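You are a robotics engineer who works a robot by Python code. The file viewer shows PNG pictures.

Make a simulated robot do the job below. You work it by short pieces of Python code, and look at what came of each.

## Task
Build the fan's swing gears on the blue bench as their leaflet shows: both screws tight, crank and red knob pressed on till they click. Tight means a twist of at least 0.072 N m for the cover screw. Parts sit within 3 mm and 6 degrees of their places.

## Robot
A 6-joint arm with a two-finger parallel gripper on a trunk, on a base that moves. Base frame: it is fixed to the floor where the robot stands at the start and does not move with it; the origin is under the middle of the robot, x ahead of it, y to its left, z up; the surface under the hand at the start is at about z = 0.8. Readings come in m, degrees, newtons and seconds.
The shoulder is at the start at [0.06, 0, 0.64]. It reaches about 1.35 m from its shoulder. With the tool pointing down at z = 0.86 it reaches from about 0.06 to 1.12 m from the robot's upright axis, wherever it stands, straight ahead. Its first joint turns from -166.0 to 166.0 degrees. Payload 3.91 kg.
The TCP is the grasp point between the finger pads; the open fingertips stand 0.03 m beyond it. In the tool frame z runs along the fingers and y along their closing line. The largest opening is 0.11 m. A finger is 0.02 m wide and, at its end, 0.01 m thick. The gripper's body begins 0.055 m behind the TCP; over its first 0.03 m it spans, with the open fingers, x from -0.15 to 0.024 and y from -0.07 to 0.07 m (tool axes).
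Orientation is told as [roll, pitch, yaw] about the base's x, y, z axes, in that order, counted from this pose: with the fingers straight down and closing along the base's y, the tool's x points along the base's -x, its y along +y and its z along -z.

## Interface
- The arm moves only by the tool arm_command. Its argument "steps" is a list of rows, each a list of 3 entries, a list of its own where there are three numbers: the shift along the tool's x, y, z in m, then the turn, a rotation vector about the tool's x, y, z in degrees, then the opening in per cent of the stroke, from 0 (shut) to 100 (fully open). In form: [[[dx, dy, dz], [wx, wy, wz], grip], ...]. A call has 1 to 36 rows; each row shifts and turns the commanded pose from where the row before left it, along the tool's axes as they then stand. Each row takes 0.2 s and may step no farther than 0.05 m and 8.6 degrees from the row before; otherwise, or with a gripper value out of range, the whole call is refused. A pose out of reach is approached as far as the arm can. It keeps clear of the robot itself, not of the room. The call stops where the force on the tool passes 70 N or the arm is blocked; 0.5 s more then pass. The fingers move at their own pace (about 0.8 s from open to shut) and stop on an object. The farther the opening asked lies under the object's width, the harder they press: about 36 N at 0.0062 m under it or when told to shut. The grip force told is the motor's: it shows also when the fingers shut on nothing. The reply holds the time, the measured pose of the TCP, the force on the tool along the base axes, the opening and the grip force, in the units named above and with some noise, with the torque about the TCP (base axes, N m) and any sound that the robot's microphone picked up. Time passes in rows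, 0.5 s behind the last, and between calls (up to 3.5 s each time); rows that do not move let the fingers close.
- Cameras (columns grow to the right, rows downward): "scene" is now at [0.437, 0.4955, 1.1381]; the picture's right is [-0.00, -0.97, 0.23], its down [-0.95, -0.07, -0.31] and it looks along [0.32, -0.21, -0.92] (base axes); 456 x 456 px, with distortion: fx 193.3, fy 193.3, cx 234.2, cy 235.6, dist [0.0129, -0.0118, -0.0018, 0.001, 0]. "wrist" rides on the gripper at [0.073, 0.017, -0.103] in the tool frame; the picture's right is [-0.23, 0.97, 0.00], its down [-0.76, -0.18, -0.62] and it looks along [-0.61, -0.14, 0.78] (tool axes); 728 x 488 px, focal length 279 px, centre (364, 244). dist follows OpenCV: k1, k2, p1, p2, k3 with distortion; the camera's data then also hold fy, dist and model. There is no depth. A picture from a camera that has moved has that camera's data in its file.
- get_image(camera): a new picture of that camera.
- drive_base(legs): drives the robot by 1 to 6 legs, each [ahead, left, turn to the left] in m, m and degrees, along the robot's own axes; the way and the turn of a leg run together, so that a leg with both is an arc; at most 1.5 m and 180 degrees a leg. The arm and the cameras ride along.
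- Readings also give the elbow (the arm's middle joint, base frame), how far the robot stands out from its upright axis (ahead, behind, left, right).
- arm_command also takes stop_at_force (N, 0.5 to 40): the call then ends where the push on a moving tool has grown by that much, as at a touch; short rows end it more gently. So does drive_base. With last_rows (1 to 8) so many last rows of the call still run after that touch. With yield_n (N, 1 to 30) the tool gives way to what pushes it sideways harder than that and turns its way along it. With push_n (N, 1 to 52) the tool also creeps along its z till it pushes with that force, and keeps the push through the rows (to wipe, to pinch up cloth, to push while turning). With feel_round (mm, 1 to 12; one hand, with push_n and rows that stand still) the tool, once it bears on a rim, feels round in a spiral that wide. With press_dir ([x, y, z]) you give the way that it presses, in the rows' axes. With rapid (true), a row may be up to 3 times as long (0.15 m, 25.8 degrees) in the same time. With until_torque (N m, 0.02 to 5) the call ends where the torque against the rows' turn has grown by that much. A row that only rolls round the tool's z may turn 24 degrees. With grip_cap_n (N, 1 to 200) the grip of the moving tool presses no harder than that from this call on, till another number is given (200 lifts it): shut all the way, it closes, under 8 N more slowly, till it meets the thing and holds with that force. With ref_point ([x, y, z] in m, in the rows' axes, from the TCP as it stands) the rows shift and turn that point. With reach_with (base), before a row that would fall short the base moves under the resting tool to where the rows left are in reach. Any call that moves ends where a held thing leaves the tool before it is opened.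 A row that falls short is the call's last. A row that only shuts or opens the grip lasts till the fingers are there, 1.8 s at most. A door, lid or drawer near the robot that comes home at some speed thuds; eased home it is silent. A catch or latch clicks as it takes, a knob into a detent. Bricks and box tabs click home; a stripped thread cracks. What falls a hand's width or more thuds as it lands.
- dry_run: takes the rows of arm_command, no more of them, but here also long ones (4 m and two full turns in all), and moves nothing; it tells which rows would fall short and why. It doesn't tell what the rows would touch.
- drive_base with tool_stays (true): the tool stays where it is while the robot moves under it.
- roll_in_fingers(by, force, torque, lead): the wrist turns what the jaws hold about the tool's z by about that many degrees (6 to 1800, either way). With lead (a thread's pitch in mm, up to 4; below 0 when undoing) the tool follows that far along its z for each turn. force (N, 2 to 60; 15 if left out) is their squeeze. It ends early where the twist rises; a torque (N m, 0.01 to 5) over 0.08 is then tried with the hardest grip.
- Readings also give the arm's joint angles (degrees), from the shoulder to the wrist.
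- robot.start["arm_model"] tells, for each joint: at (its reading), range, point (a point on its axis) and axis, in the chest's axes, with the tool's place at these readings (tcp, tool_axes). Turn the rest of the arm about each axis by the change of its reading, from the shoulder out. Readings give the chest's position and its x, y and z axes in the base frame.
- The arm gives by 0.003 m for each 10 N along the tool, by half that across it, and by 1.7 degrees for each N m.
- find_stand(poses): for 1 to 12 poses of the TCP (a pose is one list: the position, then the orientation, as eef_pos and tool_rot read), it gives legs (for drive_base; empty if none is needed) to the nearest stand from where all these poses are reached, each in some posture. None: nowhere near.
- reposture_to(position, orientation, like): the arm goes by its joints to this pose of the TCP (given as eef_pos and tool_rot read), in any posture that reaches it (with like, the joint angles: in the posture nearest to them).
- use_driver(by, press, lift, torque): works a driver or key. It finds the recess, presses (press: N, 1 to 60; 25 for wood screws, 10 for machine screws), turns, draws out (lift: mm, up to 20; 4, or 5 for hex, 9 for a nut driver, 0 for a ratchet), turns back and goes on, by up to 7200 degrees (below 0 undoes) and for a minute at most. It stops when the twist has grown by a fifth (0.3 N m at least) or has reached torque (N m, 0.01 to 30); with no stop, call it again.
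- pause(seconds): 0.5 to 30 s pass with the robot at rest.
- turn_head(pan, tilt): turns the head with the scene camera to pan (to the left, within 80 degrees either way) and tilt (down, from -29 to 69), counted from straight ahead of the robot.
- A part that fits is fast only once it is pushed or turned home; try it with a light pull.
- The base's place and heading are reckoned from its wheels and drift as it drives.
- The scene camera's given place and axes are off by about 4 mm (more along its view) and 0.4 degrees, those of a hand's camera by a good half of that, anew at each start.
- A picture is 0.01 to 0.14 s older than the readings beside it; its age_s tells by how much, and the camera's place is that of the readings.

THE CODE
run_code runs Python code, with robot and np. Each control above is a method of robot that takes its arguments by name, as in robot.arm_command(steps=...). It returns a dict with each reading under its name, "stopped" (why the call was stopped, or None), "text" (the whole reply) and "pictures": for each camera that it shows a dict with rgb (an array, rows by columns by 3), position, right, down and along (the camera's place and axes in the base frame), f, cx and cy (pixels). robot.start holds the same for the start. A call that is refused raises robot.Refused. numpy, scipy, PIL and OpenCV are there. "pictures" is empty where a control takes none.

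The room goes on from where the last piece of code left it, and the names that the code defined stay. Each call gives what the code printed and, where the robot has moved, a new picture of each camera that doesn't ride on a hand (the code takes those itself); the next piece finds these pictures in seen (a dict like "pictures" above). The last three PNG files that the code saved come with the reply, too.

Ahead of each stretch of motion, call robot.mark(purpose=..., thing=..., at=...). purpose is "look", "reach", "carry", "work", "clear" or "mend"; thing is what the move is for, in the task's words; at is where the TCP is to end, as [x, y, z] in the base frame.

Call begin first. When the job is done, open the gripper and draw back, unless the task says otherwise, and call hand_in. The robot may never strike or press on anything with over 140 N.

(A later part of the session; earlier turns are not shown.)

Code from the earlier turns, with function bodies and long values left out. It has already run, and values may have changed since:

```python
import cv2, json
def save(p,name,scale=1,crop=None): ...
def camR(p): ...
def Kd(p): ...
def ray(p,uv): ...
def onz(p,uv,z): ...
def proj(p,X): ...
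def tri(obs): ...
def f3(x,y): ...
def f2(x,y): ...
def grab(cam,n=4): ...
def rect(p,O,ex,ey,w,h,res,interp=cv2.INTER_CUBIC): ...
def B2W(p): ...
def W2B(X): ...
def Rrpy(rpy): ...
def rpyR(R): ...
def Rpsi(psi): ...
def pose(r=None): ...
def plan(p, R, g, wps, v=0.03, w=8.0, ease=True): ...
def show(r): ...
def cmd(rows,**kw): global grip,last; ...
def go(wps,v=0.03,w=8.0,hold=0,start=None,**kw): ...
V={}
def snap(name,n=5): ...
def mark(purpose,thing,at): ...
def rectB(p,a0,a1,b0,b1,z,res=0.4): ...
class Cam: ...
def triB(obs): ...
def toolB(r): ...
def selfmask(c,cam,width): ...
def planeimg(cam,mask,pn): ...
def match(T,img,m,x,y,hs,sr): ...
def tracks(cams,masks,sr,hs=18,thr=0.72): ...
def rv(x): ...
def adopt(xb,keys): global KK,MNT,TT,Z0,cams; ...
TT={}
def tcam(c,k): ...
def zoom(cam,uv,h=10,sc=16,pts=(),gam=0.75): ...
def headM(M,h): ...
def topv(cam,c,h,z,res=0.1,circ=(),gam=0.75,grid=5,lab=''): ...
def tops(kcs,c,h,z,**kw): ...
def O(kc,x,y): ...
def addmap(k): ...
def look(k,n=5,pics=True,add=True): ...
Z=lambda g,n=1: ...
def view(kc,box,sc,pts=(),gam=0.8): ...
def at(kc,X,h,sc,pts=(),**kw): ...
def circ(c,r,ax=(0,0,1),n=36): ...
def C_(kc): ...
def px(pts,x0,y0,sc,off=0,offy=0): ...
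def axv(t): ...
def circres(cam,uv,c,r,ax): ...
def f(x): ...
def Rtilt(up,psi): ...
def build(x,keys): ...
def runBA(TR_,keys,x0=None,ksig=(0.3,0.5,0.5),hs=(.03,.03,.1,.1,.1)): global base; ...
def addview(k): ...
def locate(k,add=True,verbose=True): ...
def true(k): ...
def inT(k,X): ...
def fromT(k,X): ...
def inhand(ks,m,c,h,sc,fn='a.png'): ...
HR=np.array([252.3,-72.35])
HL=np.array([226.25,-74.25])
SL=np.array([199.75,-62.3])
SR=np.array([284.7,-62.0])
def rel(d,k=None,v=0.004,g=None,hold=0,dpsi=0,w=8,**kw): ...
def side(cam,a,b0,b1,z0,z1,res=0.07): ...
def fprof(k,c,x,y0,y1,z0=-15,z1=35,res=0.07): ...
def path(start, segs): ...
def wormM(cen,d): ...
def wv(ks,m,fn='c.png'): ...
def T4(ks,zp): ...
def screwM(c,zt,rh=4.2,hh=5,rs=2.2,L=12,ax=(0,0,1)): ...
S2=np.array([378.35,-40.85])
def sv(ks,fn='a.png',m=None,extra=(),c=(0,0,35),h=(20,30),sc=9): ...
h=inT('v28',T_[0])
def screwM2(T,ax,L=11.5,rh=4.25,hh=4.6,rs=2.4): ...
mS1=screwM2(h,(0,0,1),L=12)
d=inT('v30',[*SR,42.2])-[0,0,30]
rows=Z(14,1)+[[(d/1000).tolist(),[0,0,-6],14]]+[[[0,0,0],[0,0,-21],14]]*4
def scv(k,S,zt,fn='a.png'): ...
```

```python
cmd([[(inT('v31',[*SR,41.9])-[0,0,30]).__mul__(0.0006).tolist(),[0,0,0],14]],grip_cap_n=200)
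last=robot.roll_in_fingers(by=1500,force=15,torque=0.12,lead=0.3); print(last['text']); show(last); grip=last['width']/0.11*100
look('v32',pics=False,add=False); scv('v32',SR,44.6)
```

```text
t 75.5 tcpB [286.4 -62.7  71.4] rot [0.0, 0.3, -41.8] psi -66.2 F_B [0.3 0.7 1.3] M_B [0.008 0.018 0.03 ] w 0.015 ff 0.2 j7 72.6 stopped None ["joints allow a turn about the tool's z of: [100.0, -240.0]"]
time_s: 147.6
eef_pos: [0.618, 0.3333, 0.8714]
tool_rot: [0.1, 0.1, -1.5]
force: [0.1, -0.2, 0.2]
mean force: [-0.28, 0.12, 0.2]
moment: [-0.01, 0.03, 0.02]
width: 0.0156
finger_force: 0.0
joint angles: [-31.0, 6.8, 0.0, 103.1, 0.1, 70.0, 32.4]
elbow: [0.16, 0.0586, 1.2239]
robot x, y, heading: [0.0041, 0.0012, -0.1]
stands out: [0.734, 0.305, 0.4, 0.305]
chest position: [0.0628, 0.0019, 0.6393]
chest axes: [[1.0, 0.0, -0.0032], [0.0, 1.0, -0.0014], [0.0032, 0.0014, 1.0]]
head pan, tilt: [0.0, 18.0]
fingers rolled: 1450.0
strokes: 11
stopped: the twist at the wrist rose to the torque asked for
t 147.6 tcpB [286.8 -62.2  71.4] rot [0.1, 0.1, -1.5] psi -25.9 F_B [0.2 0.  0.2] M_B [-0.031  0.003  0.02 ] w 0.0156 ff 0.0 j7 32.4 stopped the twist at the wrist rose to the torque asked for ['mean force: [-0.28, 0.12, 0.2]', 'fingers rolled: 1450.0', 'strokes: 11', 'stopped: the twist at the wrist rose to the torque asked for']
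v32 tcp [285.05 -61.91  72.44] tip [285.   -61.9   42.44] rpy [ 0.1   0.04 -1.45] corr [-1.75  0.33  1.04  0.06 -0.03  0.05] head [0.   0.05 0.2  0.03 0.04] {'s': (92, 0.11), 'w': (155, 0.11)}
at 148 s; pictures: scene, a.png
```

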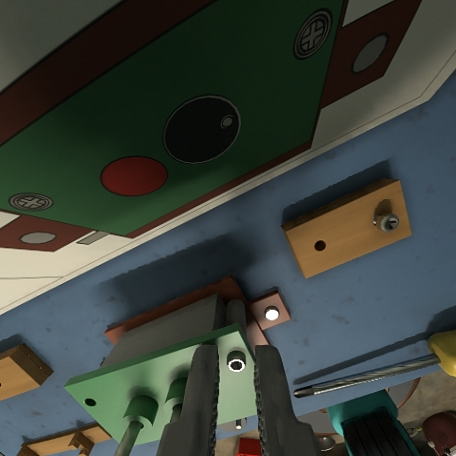

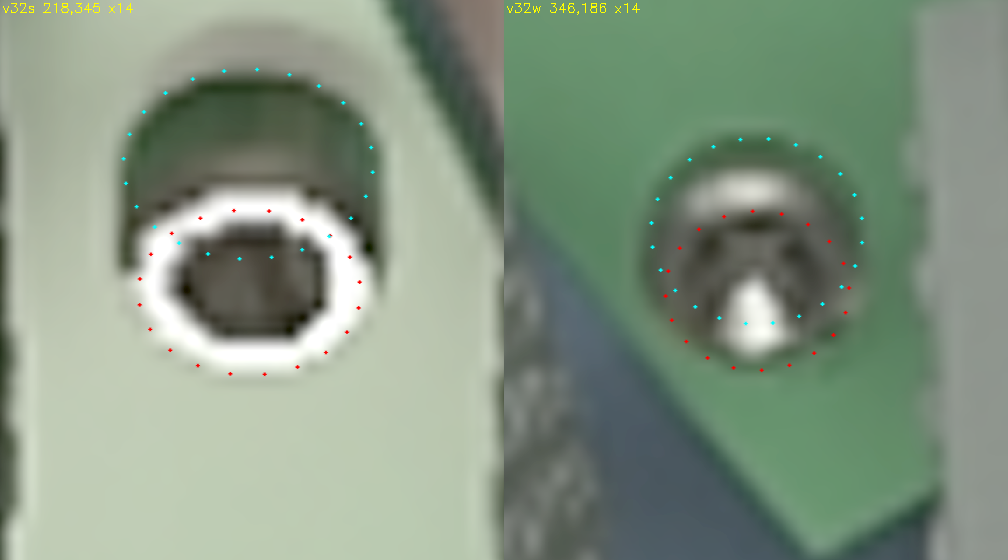

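```python
mark('reach','second cover screw',[*S2,45.3])
P=TT['v32'][0]
cmd(path(true('v32'),[([(P+[0,0,11],-27,14),([325,-60,87],-66,14),([370,-44,72],-90,14),([*S2,62],-90,14),([*S2,54],-90,14)],0.016),('grip',14,1)]))
look('v33',pics=False)
save(np.hstack([at(k,(*S,16),18,12,screwM(S,19.3,rh=4.3,L=4)) for S in (S2,) for k in ['v33s','v33w']]),'a.png')
save(np.hstack([topv(C_(k),SL,7,40.1,res=0.05,circ=[(*SL,2.9)],grid=2,lab=k) for k in ['v25w','v32s','v32w']]),'c.png')
```

```text
t 150.6 tcpB [379.1 -41.8  54.1] rot [-0.1, -0.2, -65.6] psi -90.0 F_B [-0.2 -0.  -0.7] M_B [-0.005  0.013 -0.03 ] w 0.0156 ff 0.1 j7 88.6 stopped None ["joints allow a turn about the tool's z of: [80.0, -260.0]"]
v33 tcp [378.15 -41.09  54.59] tip [378.23 -41.14  24.59] rpy [ -0.1   -0.17 -65.6 ] corr [-0.93  0.74  0.49  0.    0.03  0.  ] head [ 0.01 -0.01 -0.06 -0.01 -0.02] {'s': (107, 0.13), 'w': (60, 0.1)}
at 151 s; pictures: scene, a.png, c.png
```

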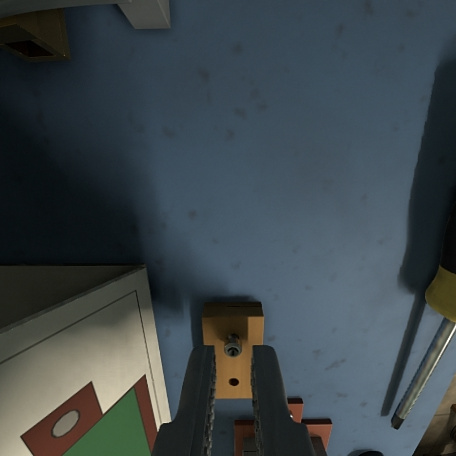

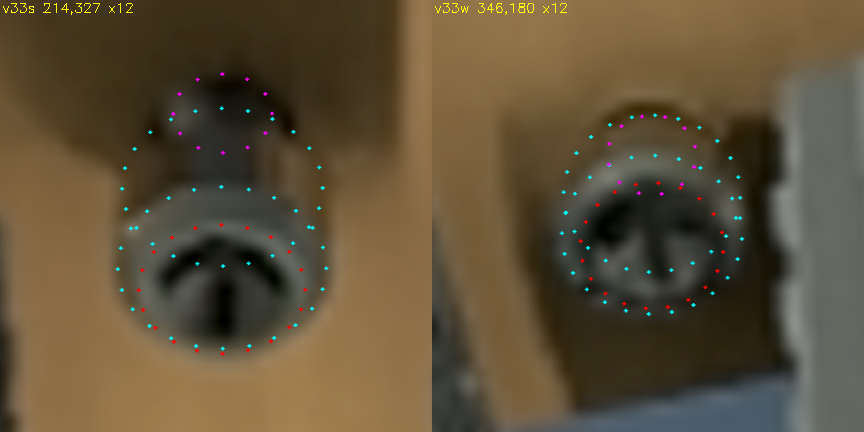

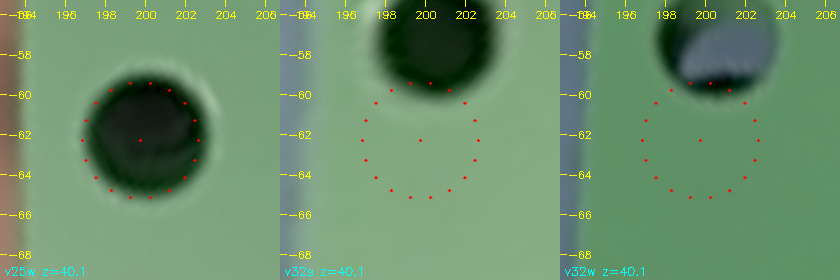

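```python
save(V['v32']['w'],'a.png',2)
save(np.vstack([topv(C_(k),(242,-74),(56,36),40.1,res=0.11,circ=[(*SL,2.9),(*SR,4.3),(*HL,7.6),(*HR,8.7)],lab=k) for k in ['v32w','v30s']]),'b.png')
save(np.vstack([tops(['v32s','v32w'],(200,-54),(10,14),40.1,res=0.05,circ=[(200.5,-57.2,2.9),(*SL,2.9)],grid=2)]),'c.png')
```

```text
at 151 s; pictures: a.png, b.png, c.png
```

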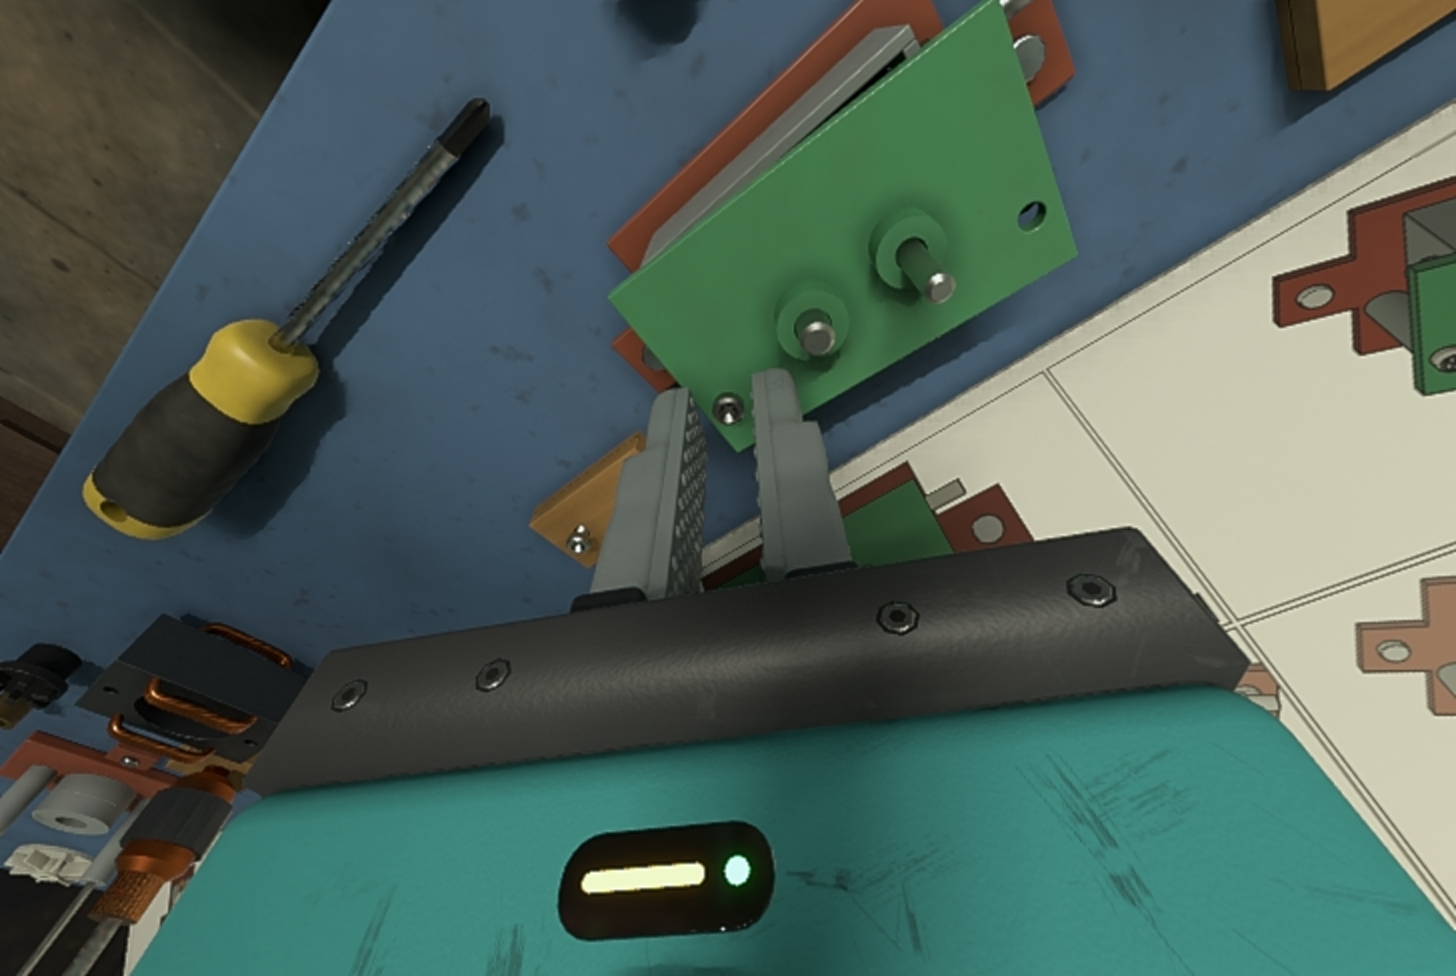

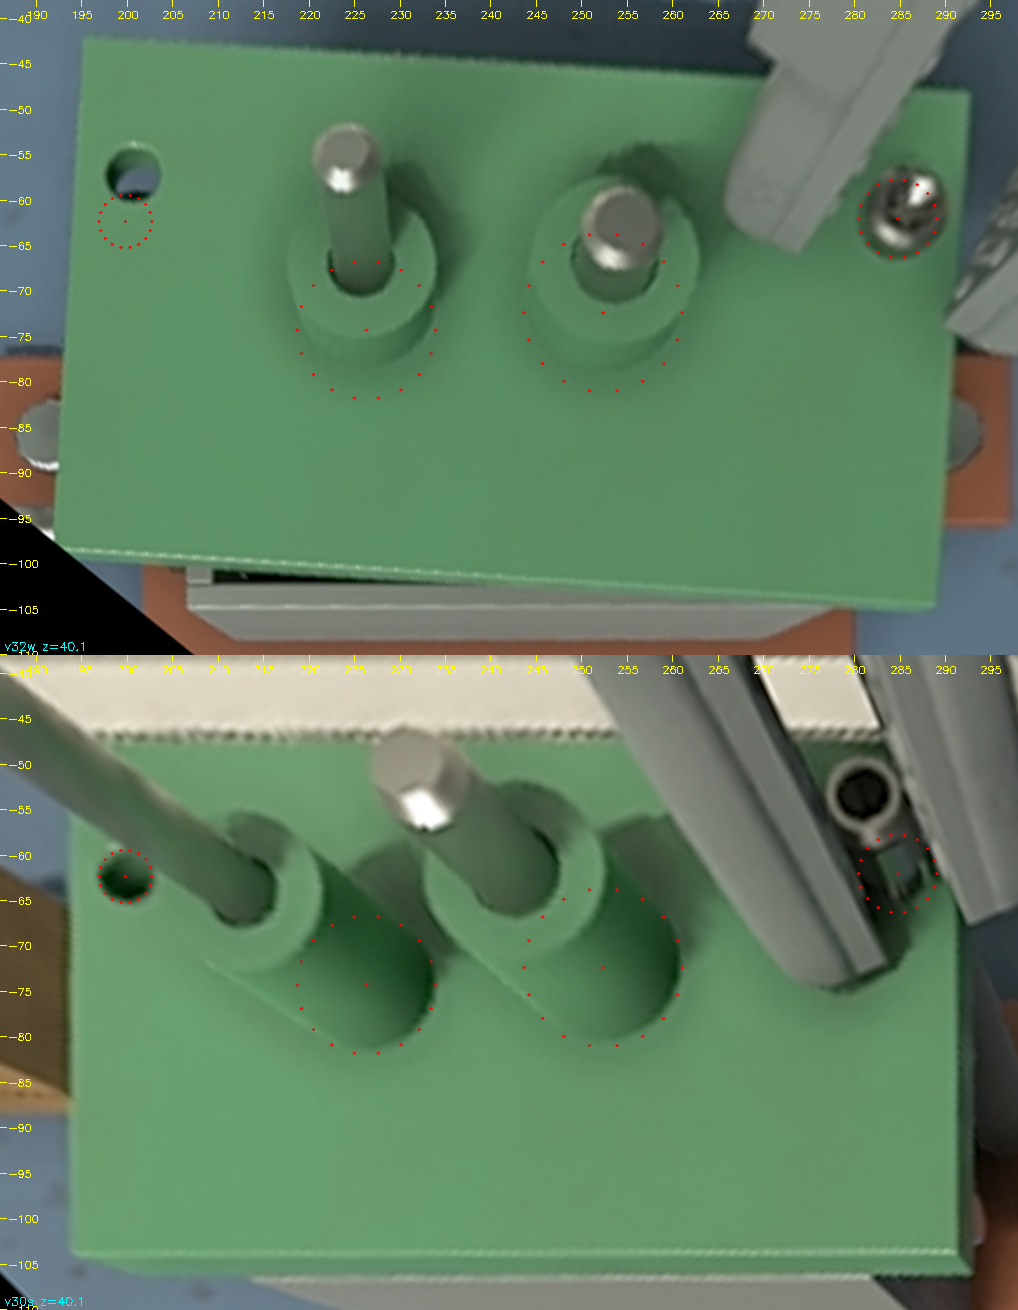

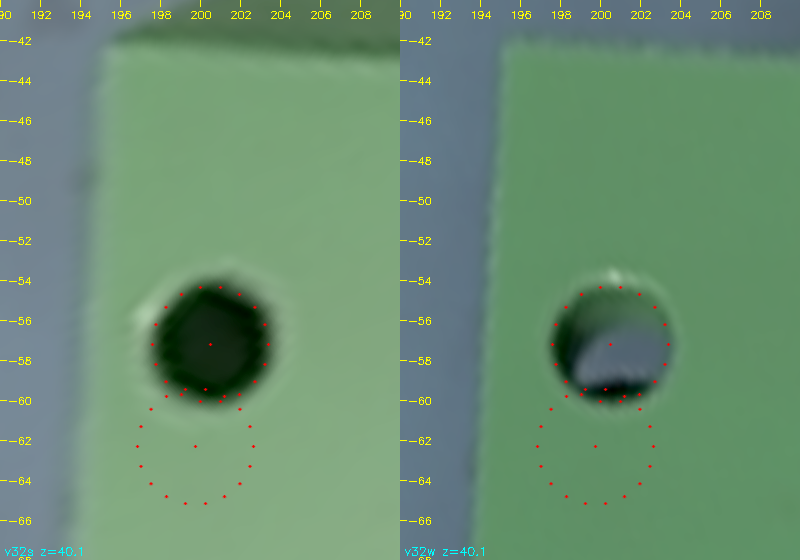

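```python
rel([-0.15,0.15,-9.2],'v33',v=0.003,stop_at_force=3,hold=1)
look('v34',pics=False);print(inT('v34',[378.3,-40.95,19.3]))
cmd(Z(0,2),grip_cap_n=28)
CH=np.array([200.55,-57.15])
mark('carry','second cover screw',[*CH,78])
P=TT['v34'][0]
cmd(path(true('v34'),[([(P+[0,0,18],-90,0),(P+[-20,-3,46],-90,0),([280,-52,112],-90,0),([218,-56,114],-90,0),([*CH,104],-90,0),([*CH,87],-90,0)],0.016),('grip',0,1)]))
look('v35',pics=False)
save(np.hstack([at('v35'+cc,fromT('v35',(0,0,34)),(18,30),14,[fromT('v35',P) for P in screwM2((0,0,25.3),(0,0,1),L=11.5)]+[circ((*CH,40.1),2.9,n=16)],gam=0.7) for cc in 'sw']),'a.png')
```

```text
t 152.1 tcpB [379.5 -40.9  43.8] rot [-0.2, -0.2, -65.6] psi -90.0 F_B [-0.4 -0.8  0.5] M_B [-0.032  0.026  0.03 ] w 0.0156 ff 0.1 j7 88.5 stopped None ["joints allow a turn about the tool's z of: [80.0, -260.0]"]
v34 tcp [379.52 -41.03  43.96] tip [379.62 -41.09  13.96] rpy [ -0.12  -0.2  -65.57] corr [ 0.03 -0.11  0.16  0.08 -0.    0.03] head [ 0.01 -0.01 -0.07 -0.02  0.  ] {'s': (89, 0.14), 'w': (58, 0.09)}
[ 1.3048  0.1321 24.6573]
t 153.1 tcpB [380.  -41.2  44.5] rot [-0.1, -0.1, -65.6] psi -90.0 F_B [-1.   0.2  1.3] M_B [-0.019  0.031 -0.01 ] w 0.0078 ff 27.2 j7 88.4 stopped None ['mean force: [-0.15, 0.02, 0.48]', "joints allow a turn about the tool's z of: [80.0, -260.0]"]
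t 156.9 tcpB [199.1 -55.5  89.3] rot [0.4, 0.3, -65.6] psi -90.0 F_B [-0.4  0.4  0.6] M_B [ 0.023 -0.021  0.   ] w 0.0078 ff 26.6 j7 103.8 stopped None ["joints allow a turn about the tool's z of: [60.0, -270.0]"]
v35 tcp [198.64 -56.43  89.31] tip [198.47 -56.23  59.31] rpy [  0.39   0.31 -65.57] corr [-0.42 -0.94  0.01 -0.01  0.01  0.03] head [ 0.01 -0.01 -0.02 -0.02 -0.  ] {'s': (119, 0.09), 'w': (137, 0.08)}
at 157 s; pictures: scene, a.png
```

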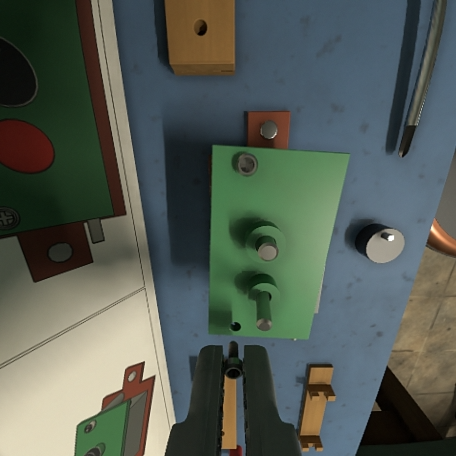

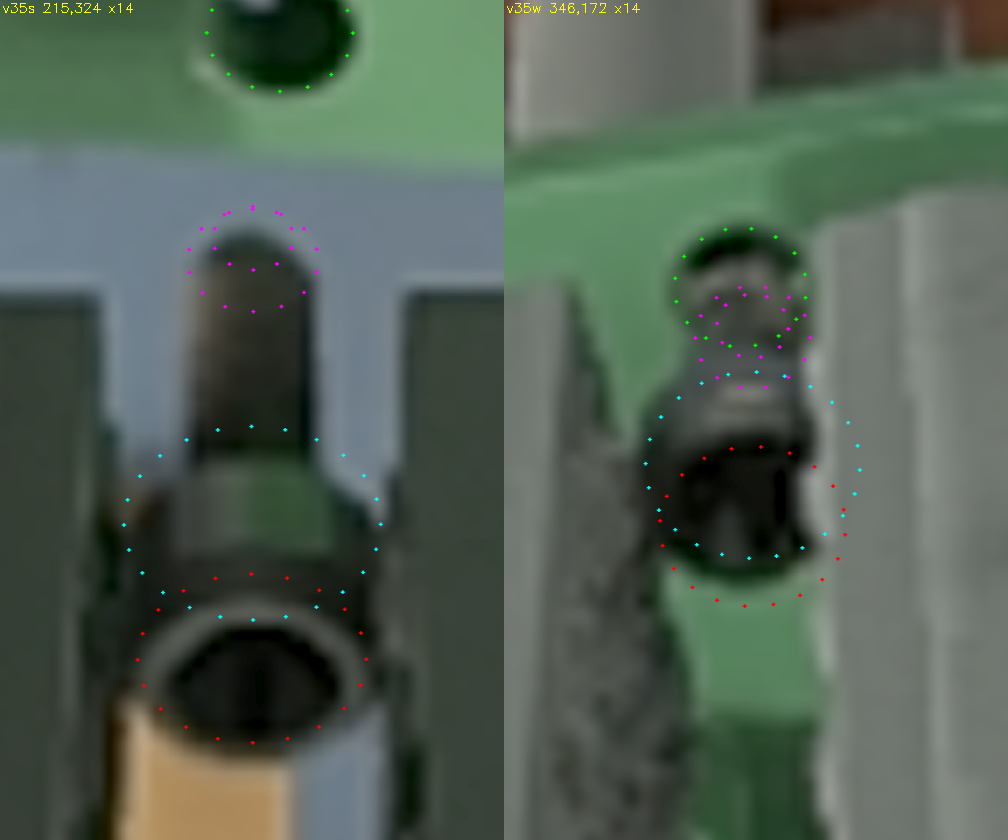

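```python
T_=triB([(C_('v35s'),px((253,681),215,324,14)),(C_('v35w'),px((747,507),346,172,14,504))]);h2=inT('v35',T_[0]);print(T_,h2)
tip2=h2+[0,0,16.3];mS2=screwM2(h2,(0,0,1),L=11.7)
t=fromT('v35',tip2);print(t)
rel([(CH[0]-t[0])*0.85,(CH[1]-t[1])*0.85,-5.0],'v35',v=0.003,hold=2)
look('v36',pics=False,add=False);print(fromT('v36',tip2))
```

```text
(array([197.57, -56.28,  64.02]), [(-0.1, -0.0), (-0.0, 0.0)]) [ 0.93   -0.0219 25.2981]
[197.4829 -56.1703  47.7206]
t 157.7 tcpB [202.2 -58.   83.6] rot [0.3, 0.2, -65.6] psi -90.0 F_B [ 0.8 -0.2 -0.5] M_B [0.008 0.018 0.04 ] w 0.0078 ff 27.3 j7 103.5 stopped None ['mean force: [0.32, -0.24, -0.25]', "joints allow a turn about the tool's z of: [60.0, -270.0]"]
v36 tcp [201.76 -57.34  83.99] tip [201.59 -57.16  53.99] rpy [  0.33   0.31 -65.6 ] corr [-0.44  0.67  0.39  0.03  0.11 -0.  ] head [ 0.   -0.01 -0.03 -0.03 -0.03] {'s': (111, 0.1), 'w': (131, 0.08)}
[200.5971 -57.118   42.3973]
at 158 s; pictures: scene
```

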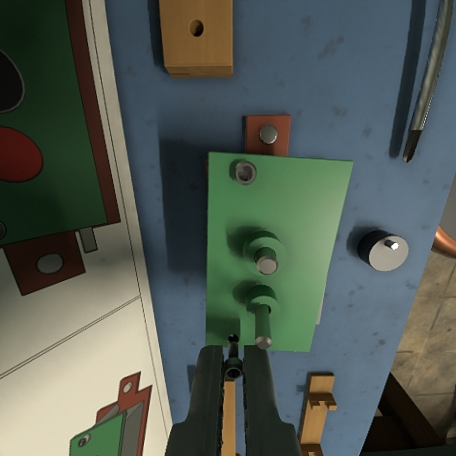

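```python
mark('mend','green cover',[SL[0]+1,SL[1],77.6])
rel([0,0,-6.1],'v36',v=0.002,stop_at_force=3)
look('v37',pics=False,add=False);print(fromT('v37',tip2))
sv(['v36','v37'],m=mS2,extra=[circ((*CH,40.1),2.9,n=16)])
```

```text
t 158.9 tcpB [202.3 -58.3  77.7] rot [0.4, 0.3, -65.6] psi -90.0 F_B [ 0.5 -0.2  0.2] M_B [0.012 0.027 0.   ] w 0.0078 ff 27.0 j7 103.6 stopped None ["joints allow a turn about the tool's z of: [60.0, -270.0]"]
v37 tcp [201.75 -57.96  78.31] tip [201.58 -57.76  48.31] rpy [  0.38   0.31 -65.59] corr [-0.55  0.31  0.61 -0.02  0.01  0.01] head [ 0.   -0.01 -0.02 -0.01 -0.02] {'s': (105, 0.12), 'w': (127, 0.08)}
[200.5893 -57.7092  36.714 ]
at 159 s; pictures: scene, a.png
```

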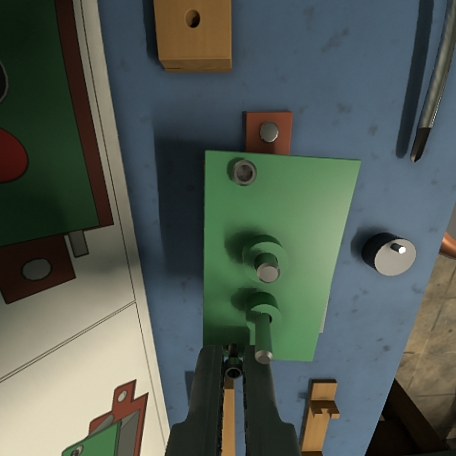

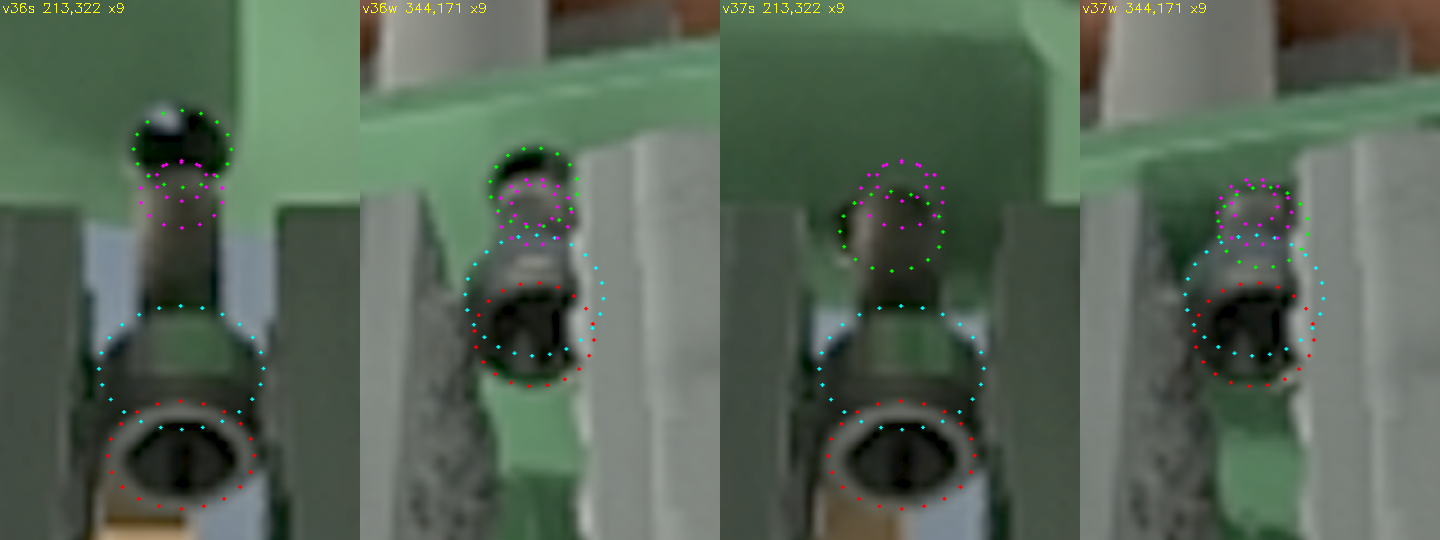

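```python
rel([-0.6,-4.7,-0.5],'v37',v=0.0012,stop_at_force=6,hold=2)
look('v38',pics=False,add=False);print(fromT('v38',tip2))
sv(['v37','v38'],m=mS2,extra=[circ((*SL,40.1),2.9,n=16)])
def covv(ks,fn='b.png'):
    cor=[(193.7,-47.75,.3),(290.7,-47.4,.3),(290.9,-103.7,.3),(193.9,-104.05,.3)]
    save(np.vstack([topv(C_(k),(242,-74),(56,36),40.1,res=0.11,circ=[(*SL,2.9),(*SR,4.3),(*HL,7.6),(*HR,8.7)]+cor,lab=k) for k in ks]),fn)
covv(['v38s','v38w'])
```

```text
t 160.3 tcpB [200.7 -59.9  78.1] rot [0.6, 0.3, -65.6] psi -90.0 F_B [0.8 1.6 0.2] M_B [ 0.022  0.001 -0.01 ] w 0.0078 ff 27.8 j7 103.7 stopped stopped in row 4: the force on the tool changed by as much as was asked; the commanded pose now lies on the row's line, as far along as the tool got ["joints allow a turn about the tool's z of: [60.0, -270.0]", "stopped in row 4: the force on the tool changed by as much as was asked; the commanded pose now lies on the row's line, as far along as the tool got"]
v38 tcp [200.99 -58.84  77.84] tip [200.86 -58.48  47.84] rpy [  0.69   0.24 -65.59] corr [ 0.33  1.11 -0.26  0.09 -0.06  0.01] head [ 0.01 -0.01 -0.04 -0.01 -0.05] {'s': (103, 0.09), 'w': (128, 0.07)}
[199.8816 -58.362   36.2448]
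at 160 s; pictures: scene, a.png, b.png
```

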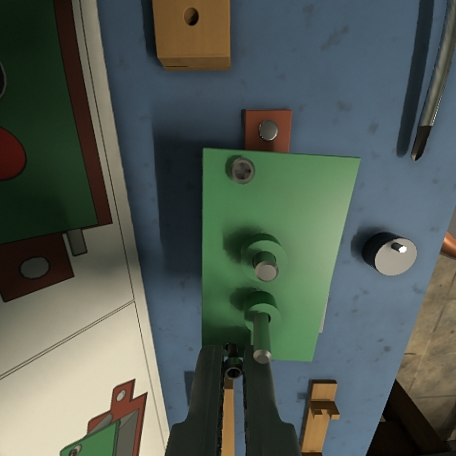

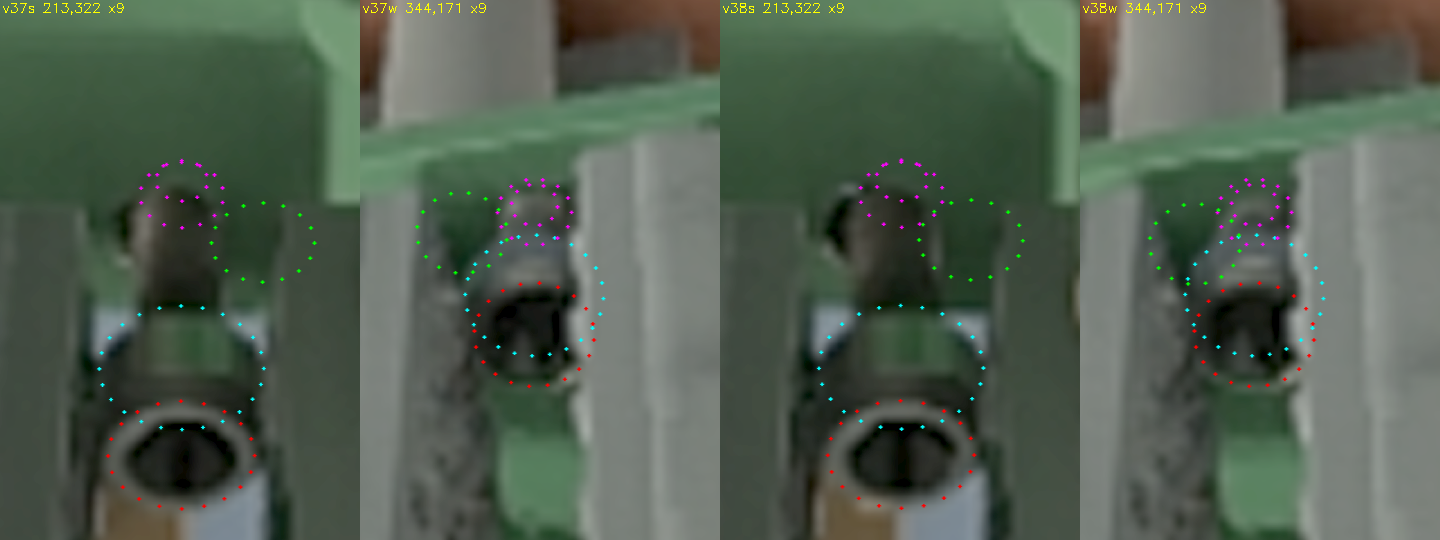

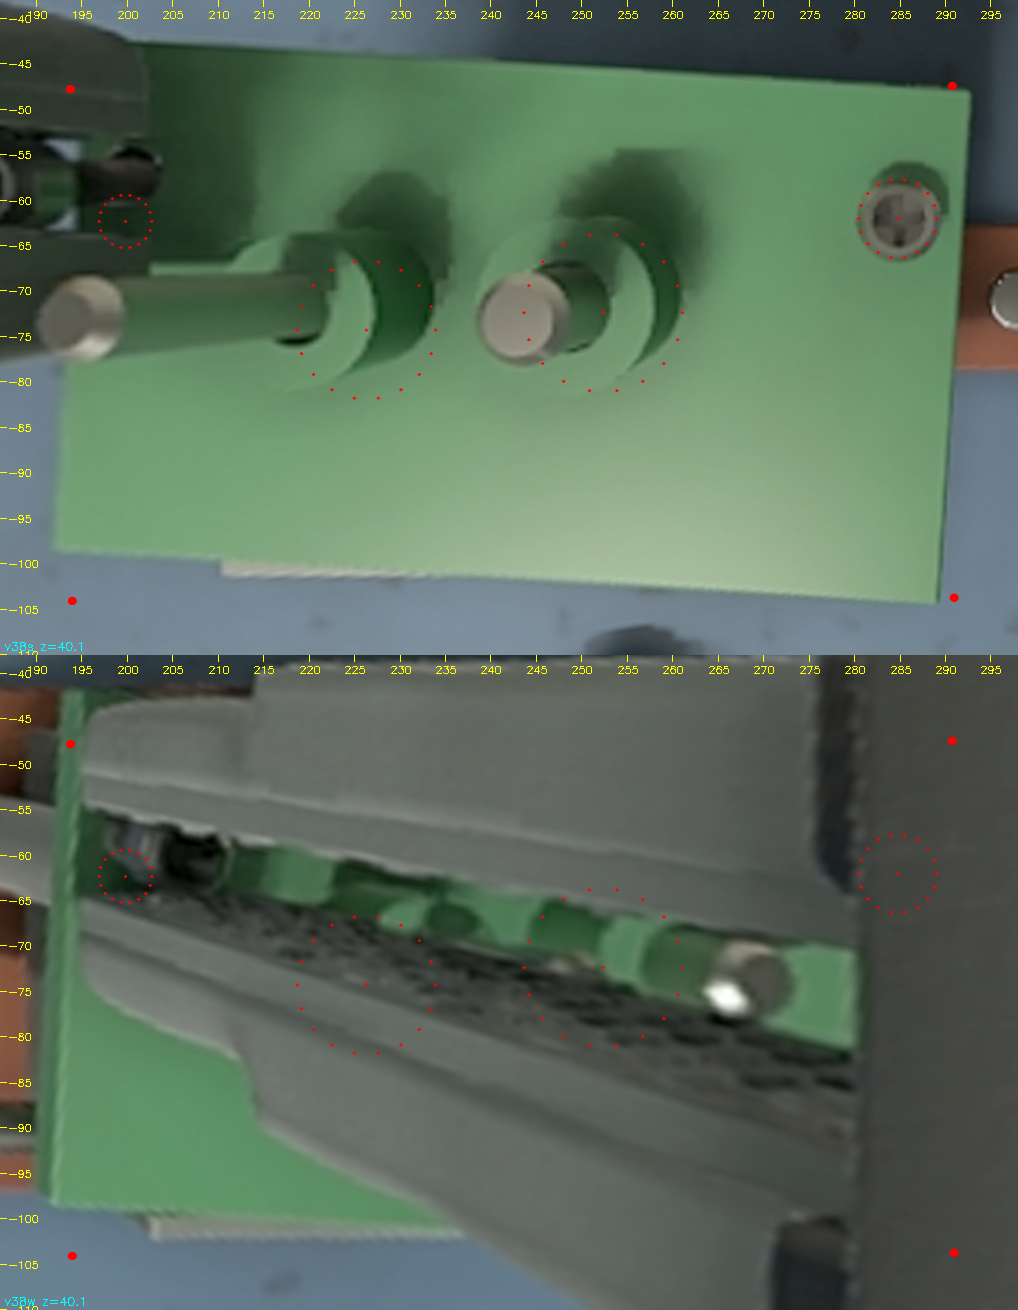

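```python
save(tops(['v31s','v33s','v33w','v35s','v30s'],(346.4,-41),7,10.4,res=0.05,circ=[(346.4,-41,2.7)],grid=2),'b.png')
mark('mend','second cover screw',[347.3,-41,45])
P=TT['v38'][0]
cmd(path(true('v38'),[([(P+[0.3,1.2,4],-90,0)],0.004),([(P+[0,2,22],-90,0),([222,-53,114],-90,0),([275,-48,106],-90,0),([335,-42,84],-90,0),([347.3,-41,70],-90,0),([347.3,-41,58],-90,0)],0.016),('grip',0,2)]))
look('v39',pics=False,add=False);print(fromT('v39',tip2))
sv(['v38','v39'],m=mS2,extra=[circ((346.4,-41,10.4),2.7,n=16)])
```

```text
t 164.1 tcpB [347.5 -42.1  58.7] rot [-0.5, -0.2, -66.0] psi -90.4 F_B [0.4 0.2 0.4] M_B [-0.013 -0.005 -0.02 ] w 0.0078 ff 26.8 j7 91.6 stopped None ['mean force: [-0.03, -0.27, -0.25]', "joints allow a turn about the tool's z of: [80.0, -260.0]"]
v39 tcp [347.77 -41.73  57.83] tip [347.87 -41.96  27.83] rpy [ -0.44  -0.2  -66.03] corr [ 0.23  0.4  -0.87  0.06  0.   -0.03] head [ 0.01 -0.01 -0.06 -0.01 -0.01] {'s': (107, 0.11), 'w': (59, 0.09)}
[346.977 -42.064  16.23 ]
at 164 s; pictures: scene, b.png, a.png
```

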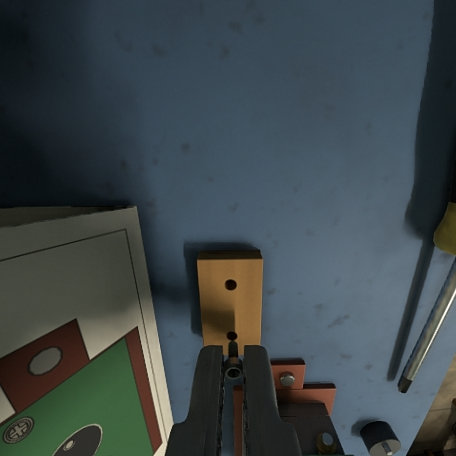

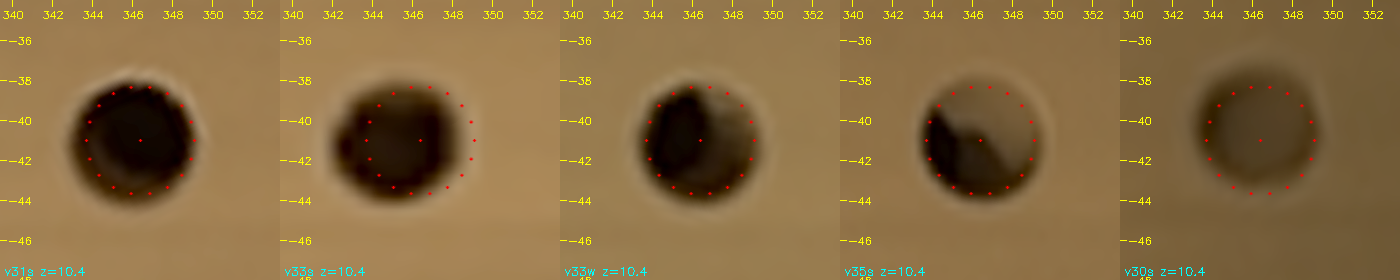

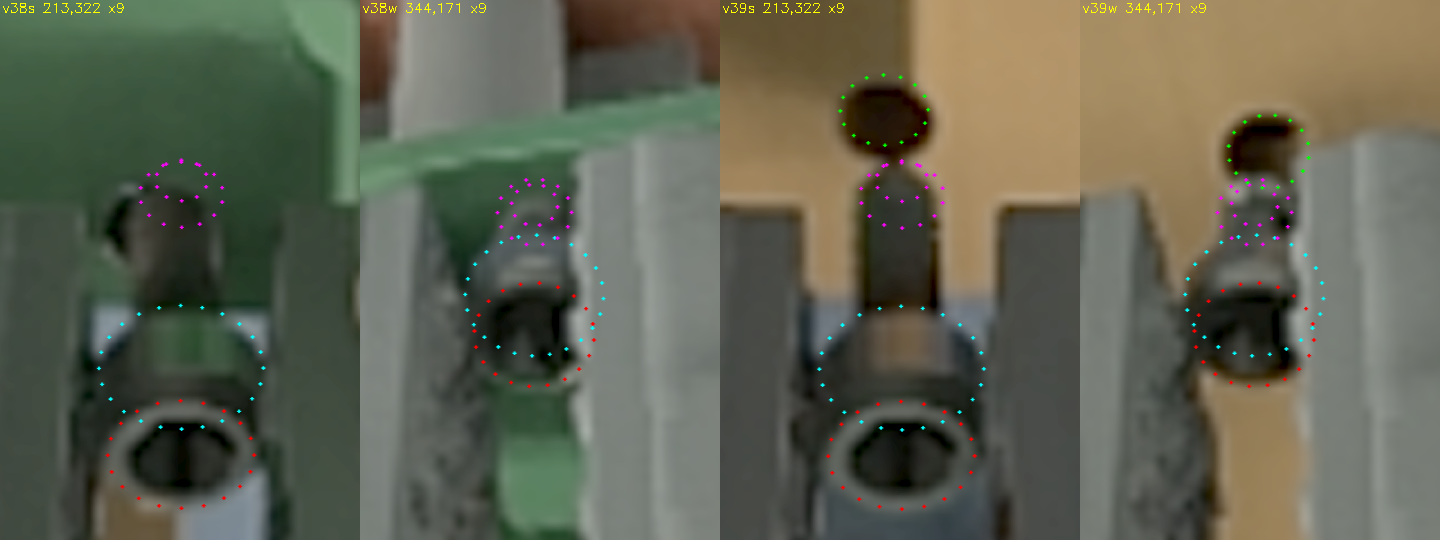

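```python
P=TT['v39'][0]
cmd(plan(*true('v39'),0,[(B2W([347.2,-41.15,54.5]),Rpsi(-90),0),(B2W([347.2,-41.15,44.6]),Rpsi(-90),0)],0.0025,ease=False),stop_at_force=3)
look('v40',pics=False,add=False);t=fromT('v40',tip2);print(t)
assert t[2]<5.5
mark('mend','right cover screw',[*SR,71.3])
cmd(path(true('v40'),[('grip',14,2),([(TT['v40'][0]+[0,0,12],-90,14),([330,-47,78],-105,14),([SR[0]+8,SR[1]+2,88],-135,14),([*SR,84],-140,14),([*SR,77],-140,14)],0.014),('grip',14,2)]))
look('v41',pics=False,add=False);scv('v41',SR,44.3)
```

```text
t 165.9 tcpB [348.5 -41.8  45.7] rot [-0.1, 0.3, -65.6] psi -90.0 F_B [ 0.6 -0.5  1. ] M_B [-0.031  0.003 -0.01 ] w 0.0078 ff 27.2 j7 90.9 stopped None ["joints allow a turn about the tool's z of: [80.0, -260.0]"]
v40 tcp [347.5  -41.26  44.54] tip [347.37 -41.27  14.54] rpy [ -0.01   0.24 -65.54] corr [-0.96  0.52 -1.16  0.09 -0.06  0.06] head [ 0.01 -0.01 -0.06 -0.   -0.03] {'s': (95, 0.1), 'w': (55, 0.1)}
[346.3942 -41.2952   2.9497]
t 168.9 tcpB [283.9 -61.3  78.1] rot [0.0, 0.0, -115.7] psi -140.1 F_B [0.1 0.  0. ] M_B [0.007 0.041 0.   ] w 0.0146 ff 0.1 j7 146.7 stopped None ['mean force: [0.11, 0.33, -0.38]', "joints allow a turn about the tool's z of: [20.0, -310.0]"]
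v41 tcp [284.01 -61.5   77.82] tip [284.01 -61.42  47.82] rpy [   0.09    0.12 -115.6 ] corr [ 0.06 -0.22 -0.28  0.15  0.    0.1 ] head [-0.02 -0.04 -0.18  0.12 -0.06] {'s': (132, 0.1), 'w': (124, 0.14)}
at 169 s; pictures: scene, a.png
```

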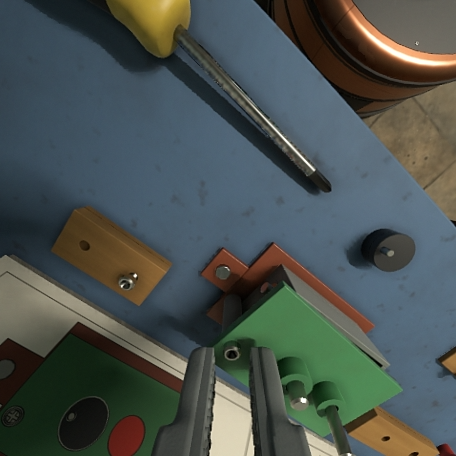

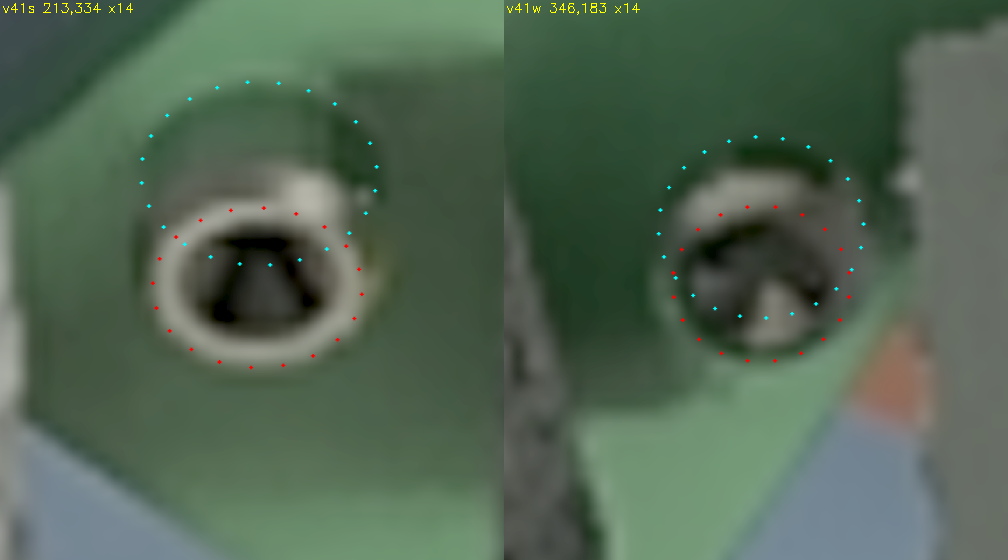

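```python
rel([0.45,-0.4,-6.0],'v41',v=0.002,stop_at_force=3,hold=1)
look('v42',pics=False,add=False)
cmd(Z(0,2),grip_cap_n=200)
d=inT('v42',[*SR,42.5]);print(d)
cmd([[[0,0,-0.00003],[0,0,-5],0]]*2+[[[0,0,-0.00004],[0,0,-15],0]]*7,ref_point=(d/1000).tolist())
look('v43',pics=False,add=False);scv('v43',SR,44.55);covv(['v43s','v43w'])
```

```text
t 170.3 tcpB [284.3 -63.4  71. ] rot [-0.1, 0.0, -115.7] psi -140.1 F_B [-1.1  1.3  1.8] M_B [ 0.024  0.077 -0.03 ] w 0.0147 ff 0.3 j7 146.6 stopped None ["joints allow a turn about the tool's z of: [20.0, -310.0]"]
v42 tcp [285.08 -62.88  70.73] tip [285.04 -62.83  40.73] rpy [   0.01    0.13 -115.55] corr [ 0.78  0.53 -0.27  0.17  0.    0.15] head [-0.02 -0.03 -0.16  0.1  -0.08] {'s': (110, 0.11), 'w': (109, 0.13)}
t 171.0 tcpB [284.6 -63.3  71. ] rot [-0.1, 0.1, -115.6] psi -140.0 F_B [-0.6 -1.8  0.5] M_B [-0.021 -0.023 -0.01 ] w 0.0077 ff 36.3 j7 146.5 stopped None ['mean force: [-0.62, 0.13, 1.5]', "joints allow a turn about the tool's z of: [20.0, -310.0]"]
[ 0.8545  0.2715 28.2324]
t 173.5 tcpB [286.1 -61.7  71.3] rot [0.1, 0.3, -0.2] psi -24.6 F_B [-3.1 -3.4  1.9] M_B [-0.112  0.117  0.01 ] w 0.0078 ff 36.1 j7 31.2 stopped None ["joints allow a turn about the tool's z of: [140.0, -200.0]"]
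v43 tcp [285.2  -61.05  71.  ] tip [285.11 -61.17  41.  ] rpy [ 0.06  0.28 -0.41] corr [-0.87  0.63 -0.3   0.   -0.05 -0.2 ] head [0.01 0.06 0.22 0.09 0.08] {'s': (93, 0.24), 'w': (160, 0.11)}
at 173 s; pictures: scene, a.png, b.png
```

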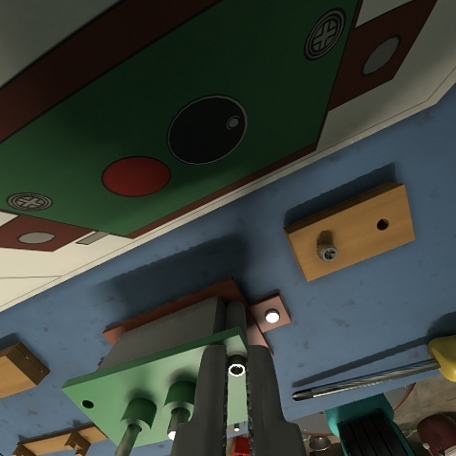

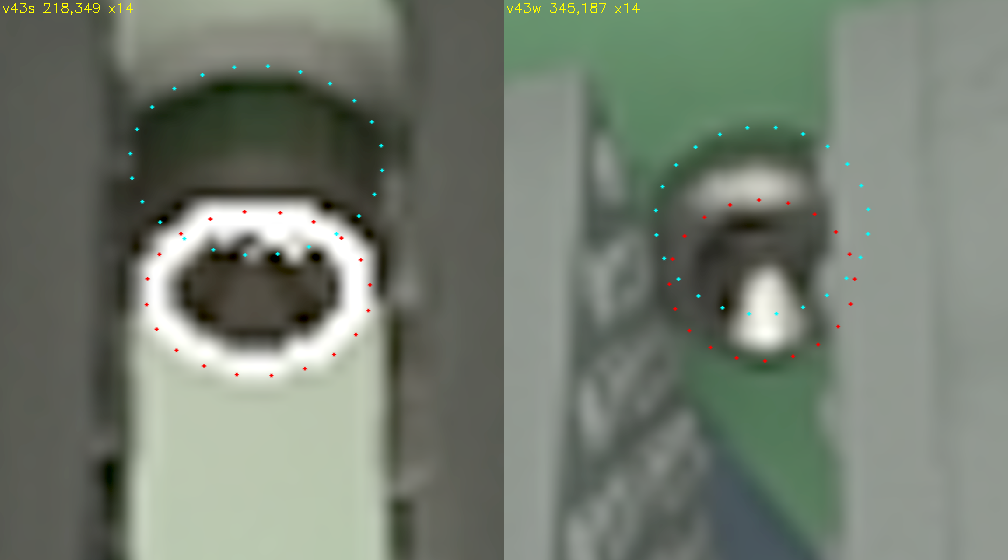

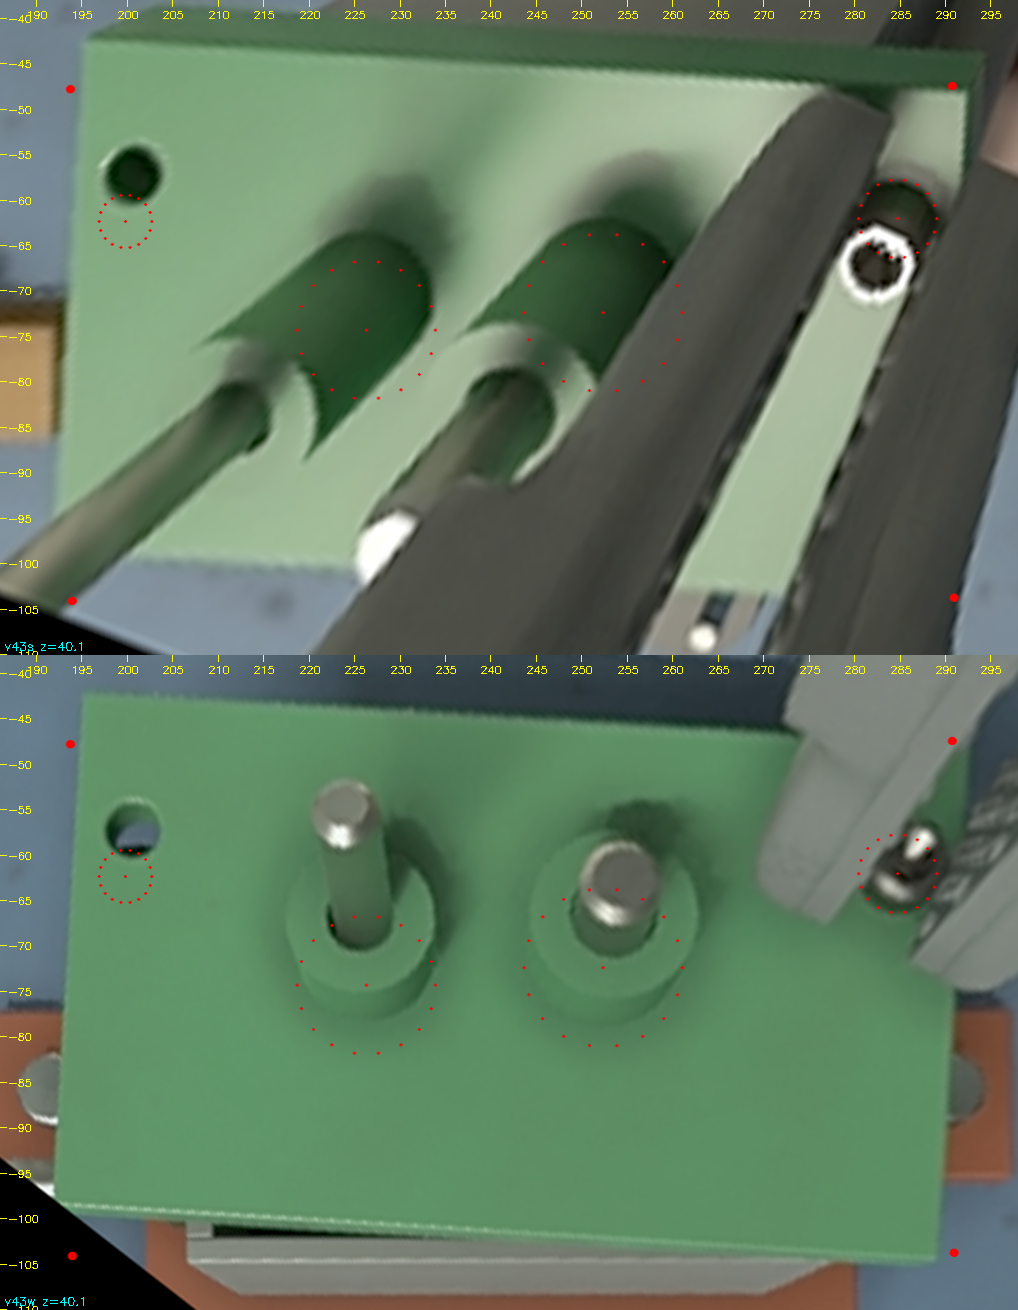

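```python
def heads(ks,S,z,gam=0.45):
    ims=[]
    for k in ks:
        im=C_(k).top(S[0]-5,S[0]+5,S[1]-5,S[1]+5,z,0.04).astype(float);g=im.mean(2)
        yy,xx=np.mgrid[:250,:250];mk=np.hypot(xx-125,yy-125)<60;lo,hi=np.percentile(g[mk],[1,80])
        o=(255*np.clip((im-lo*0.8)/(hi*1.4-lo*0.8),0,1)**0.8).astype(np.uint8)
        for t in range(0,360,15): cv2.circle(o,(int(125+90*np.cos(np.radians(t))),int(125+90*np.sin(np.radians(t)))),1,(255,0,0),-1)
        cv2.putText(o,k,(3,12),0,.45,(255,255,0));ims.append(o)
    return np.hstack(ims)
save(np.vstack([heads(['v32s','v35s','v38s','v41s','v42s','v43s'],SR,44.3),heads(['v32w','v33w','v39w','v41w','v42w','v43w'],SR,44.3)]),'a.png')
```

```text
at 173 s; pictures: a.png
```

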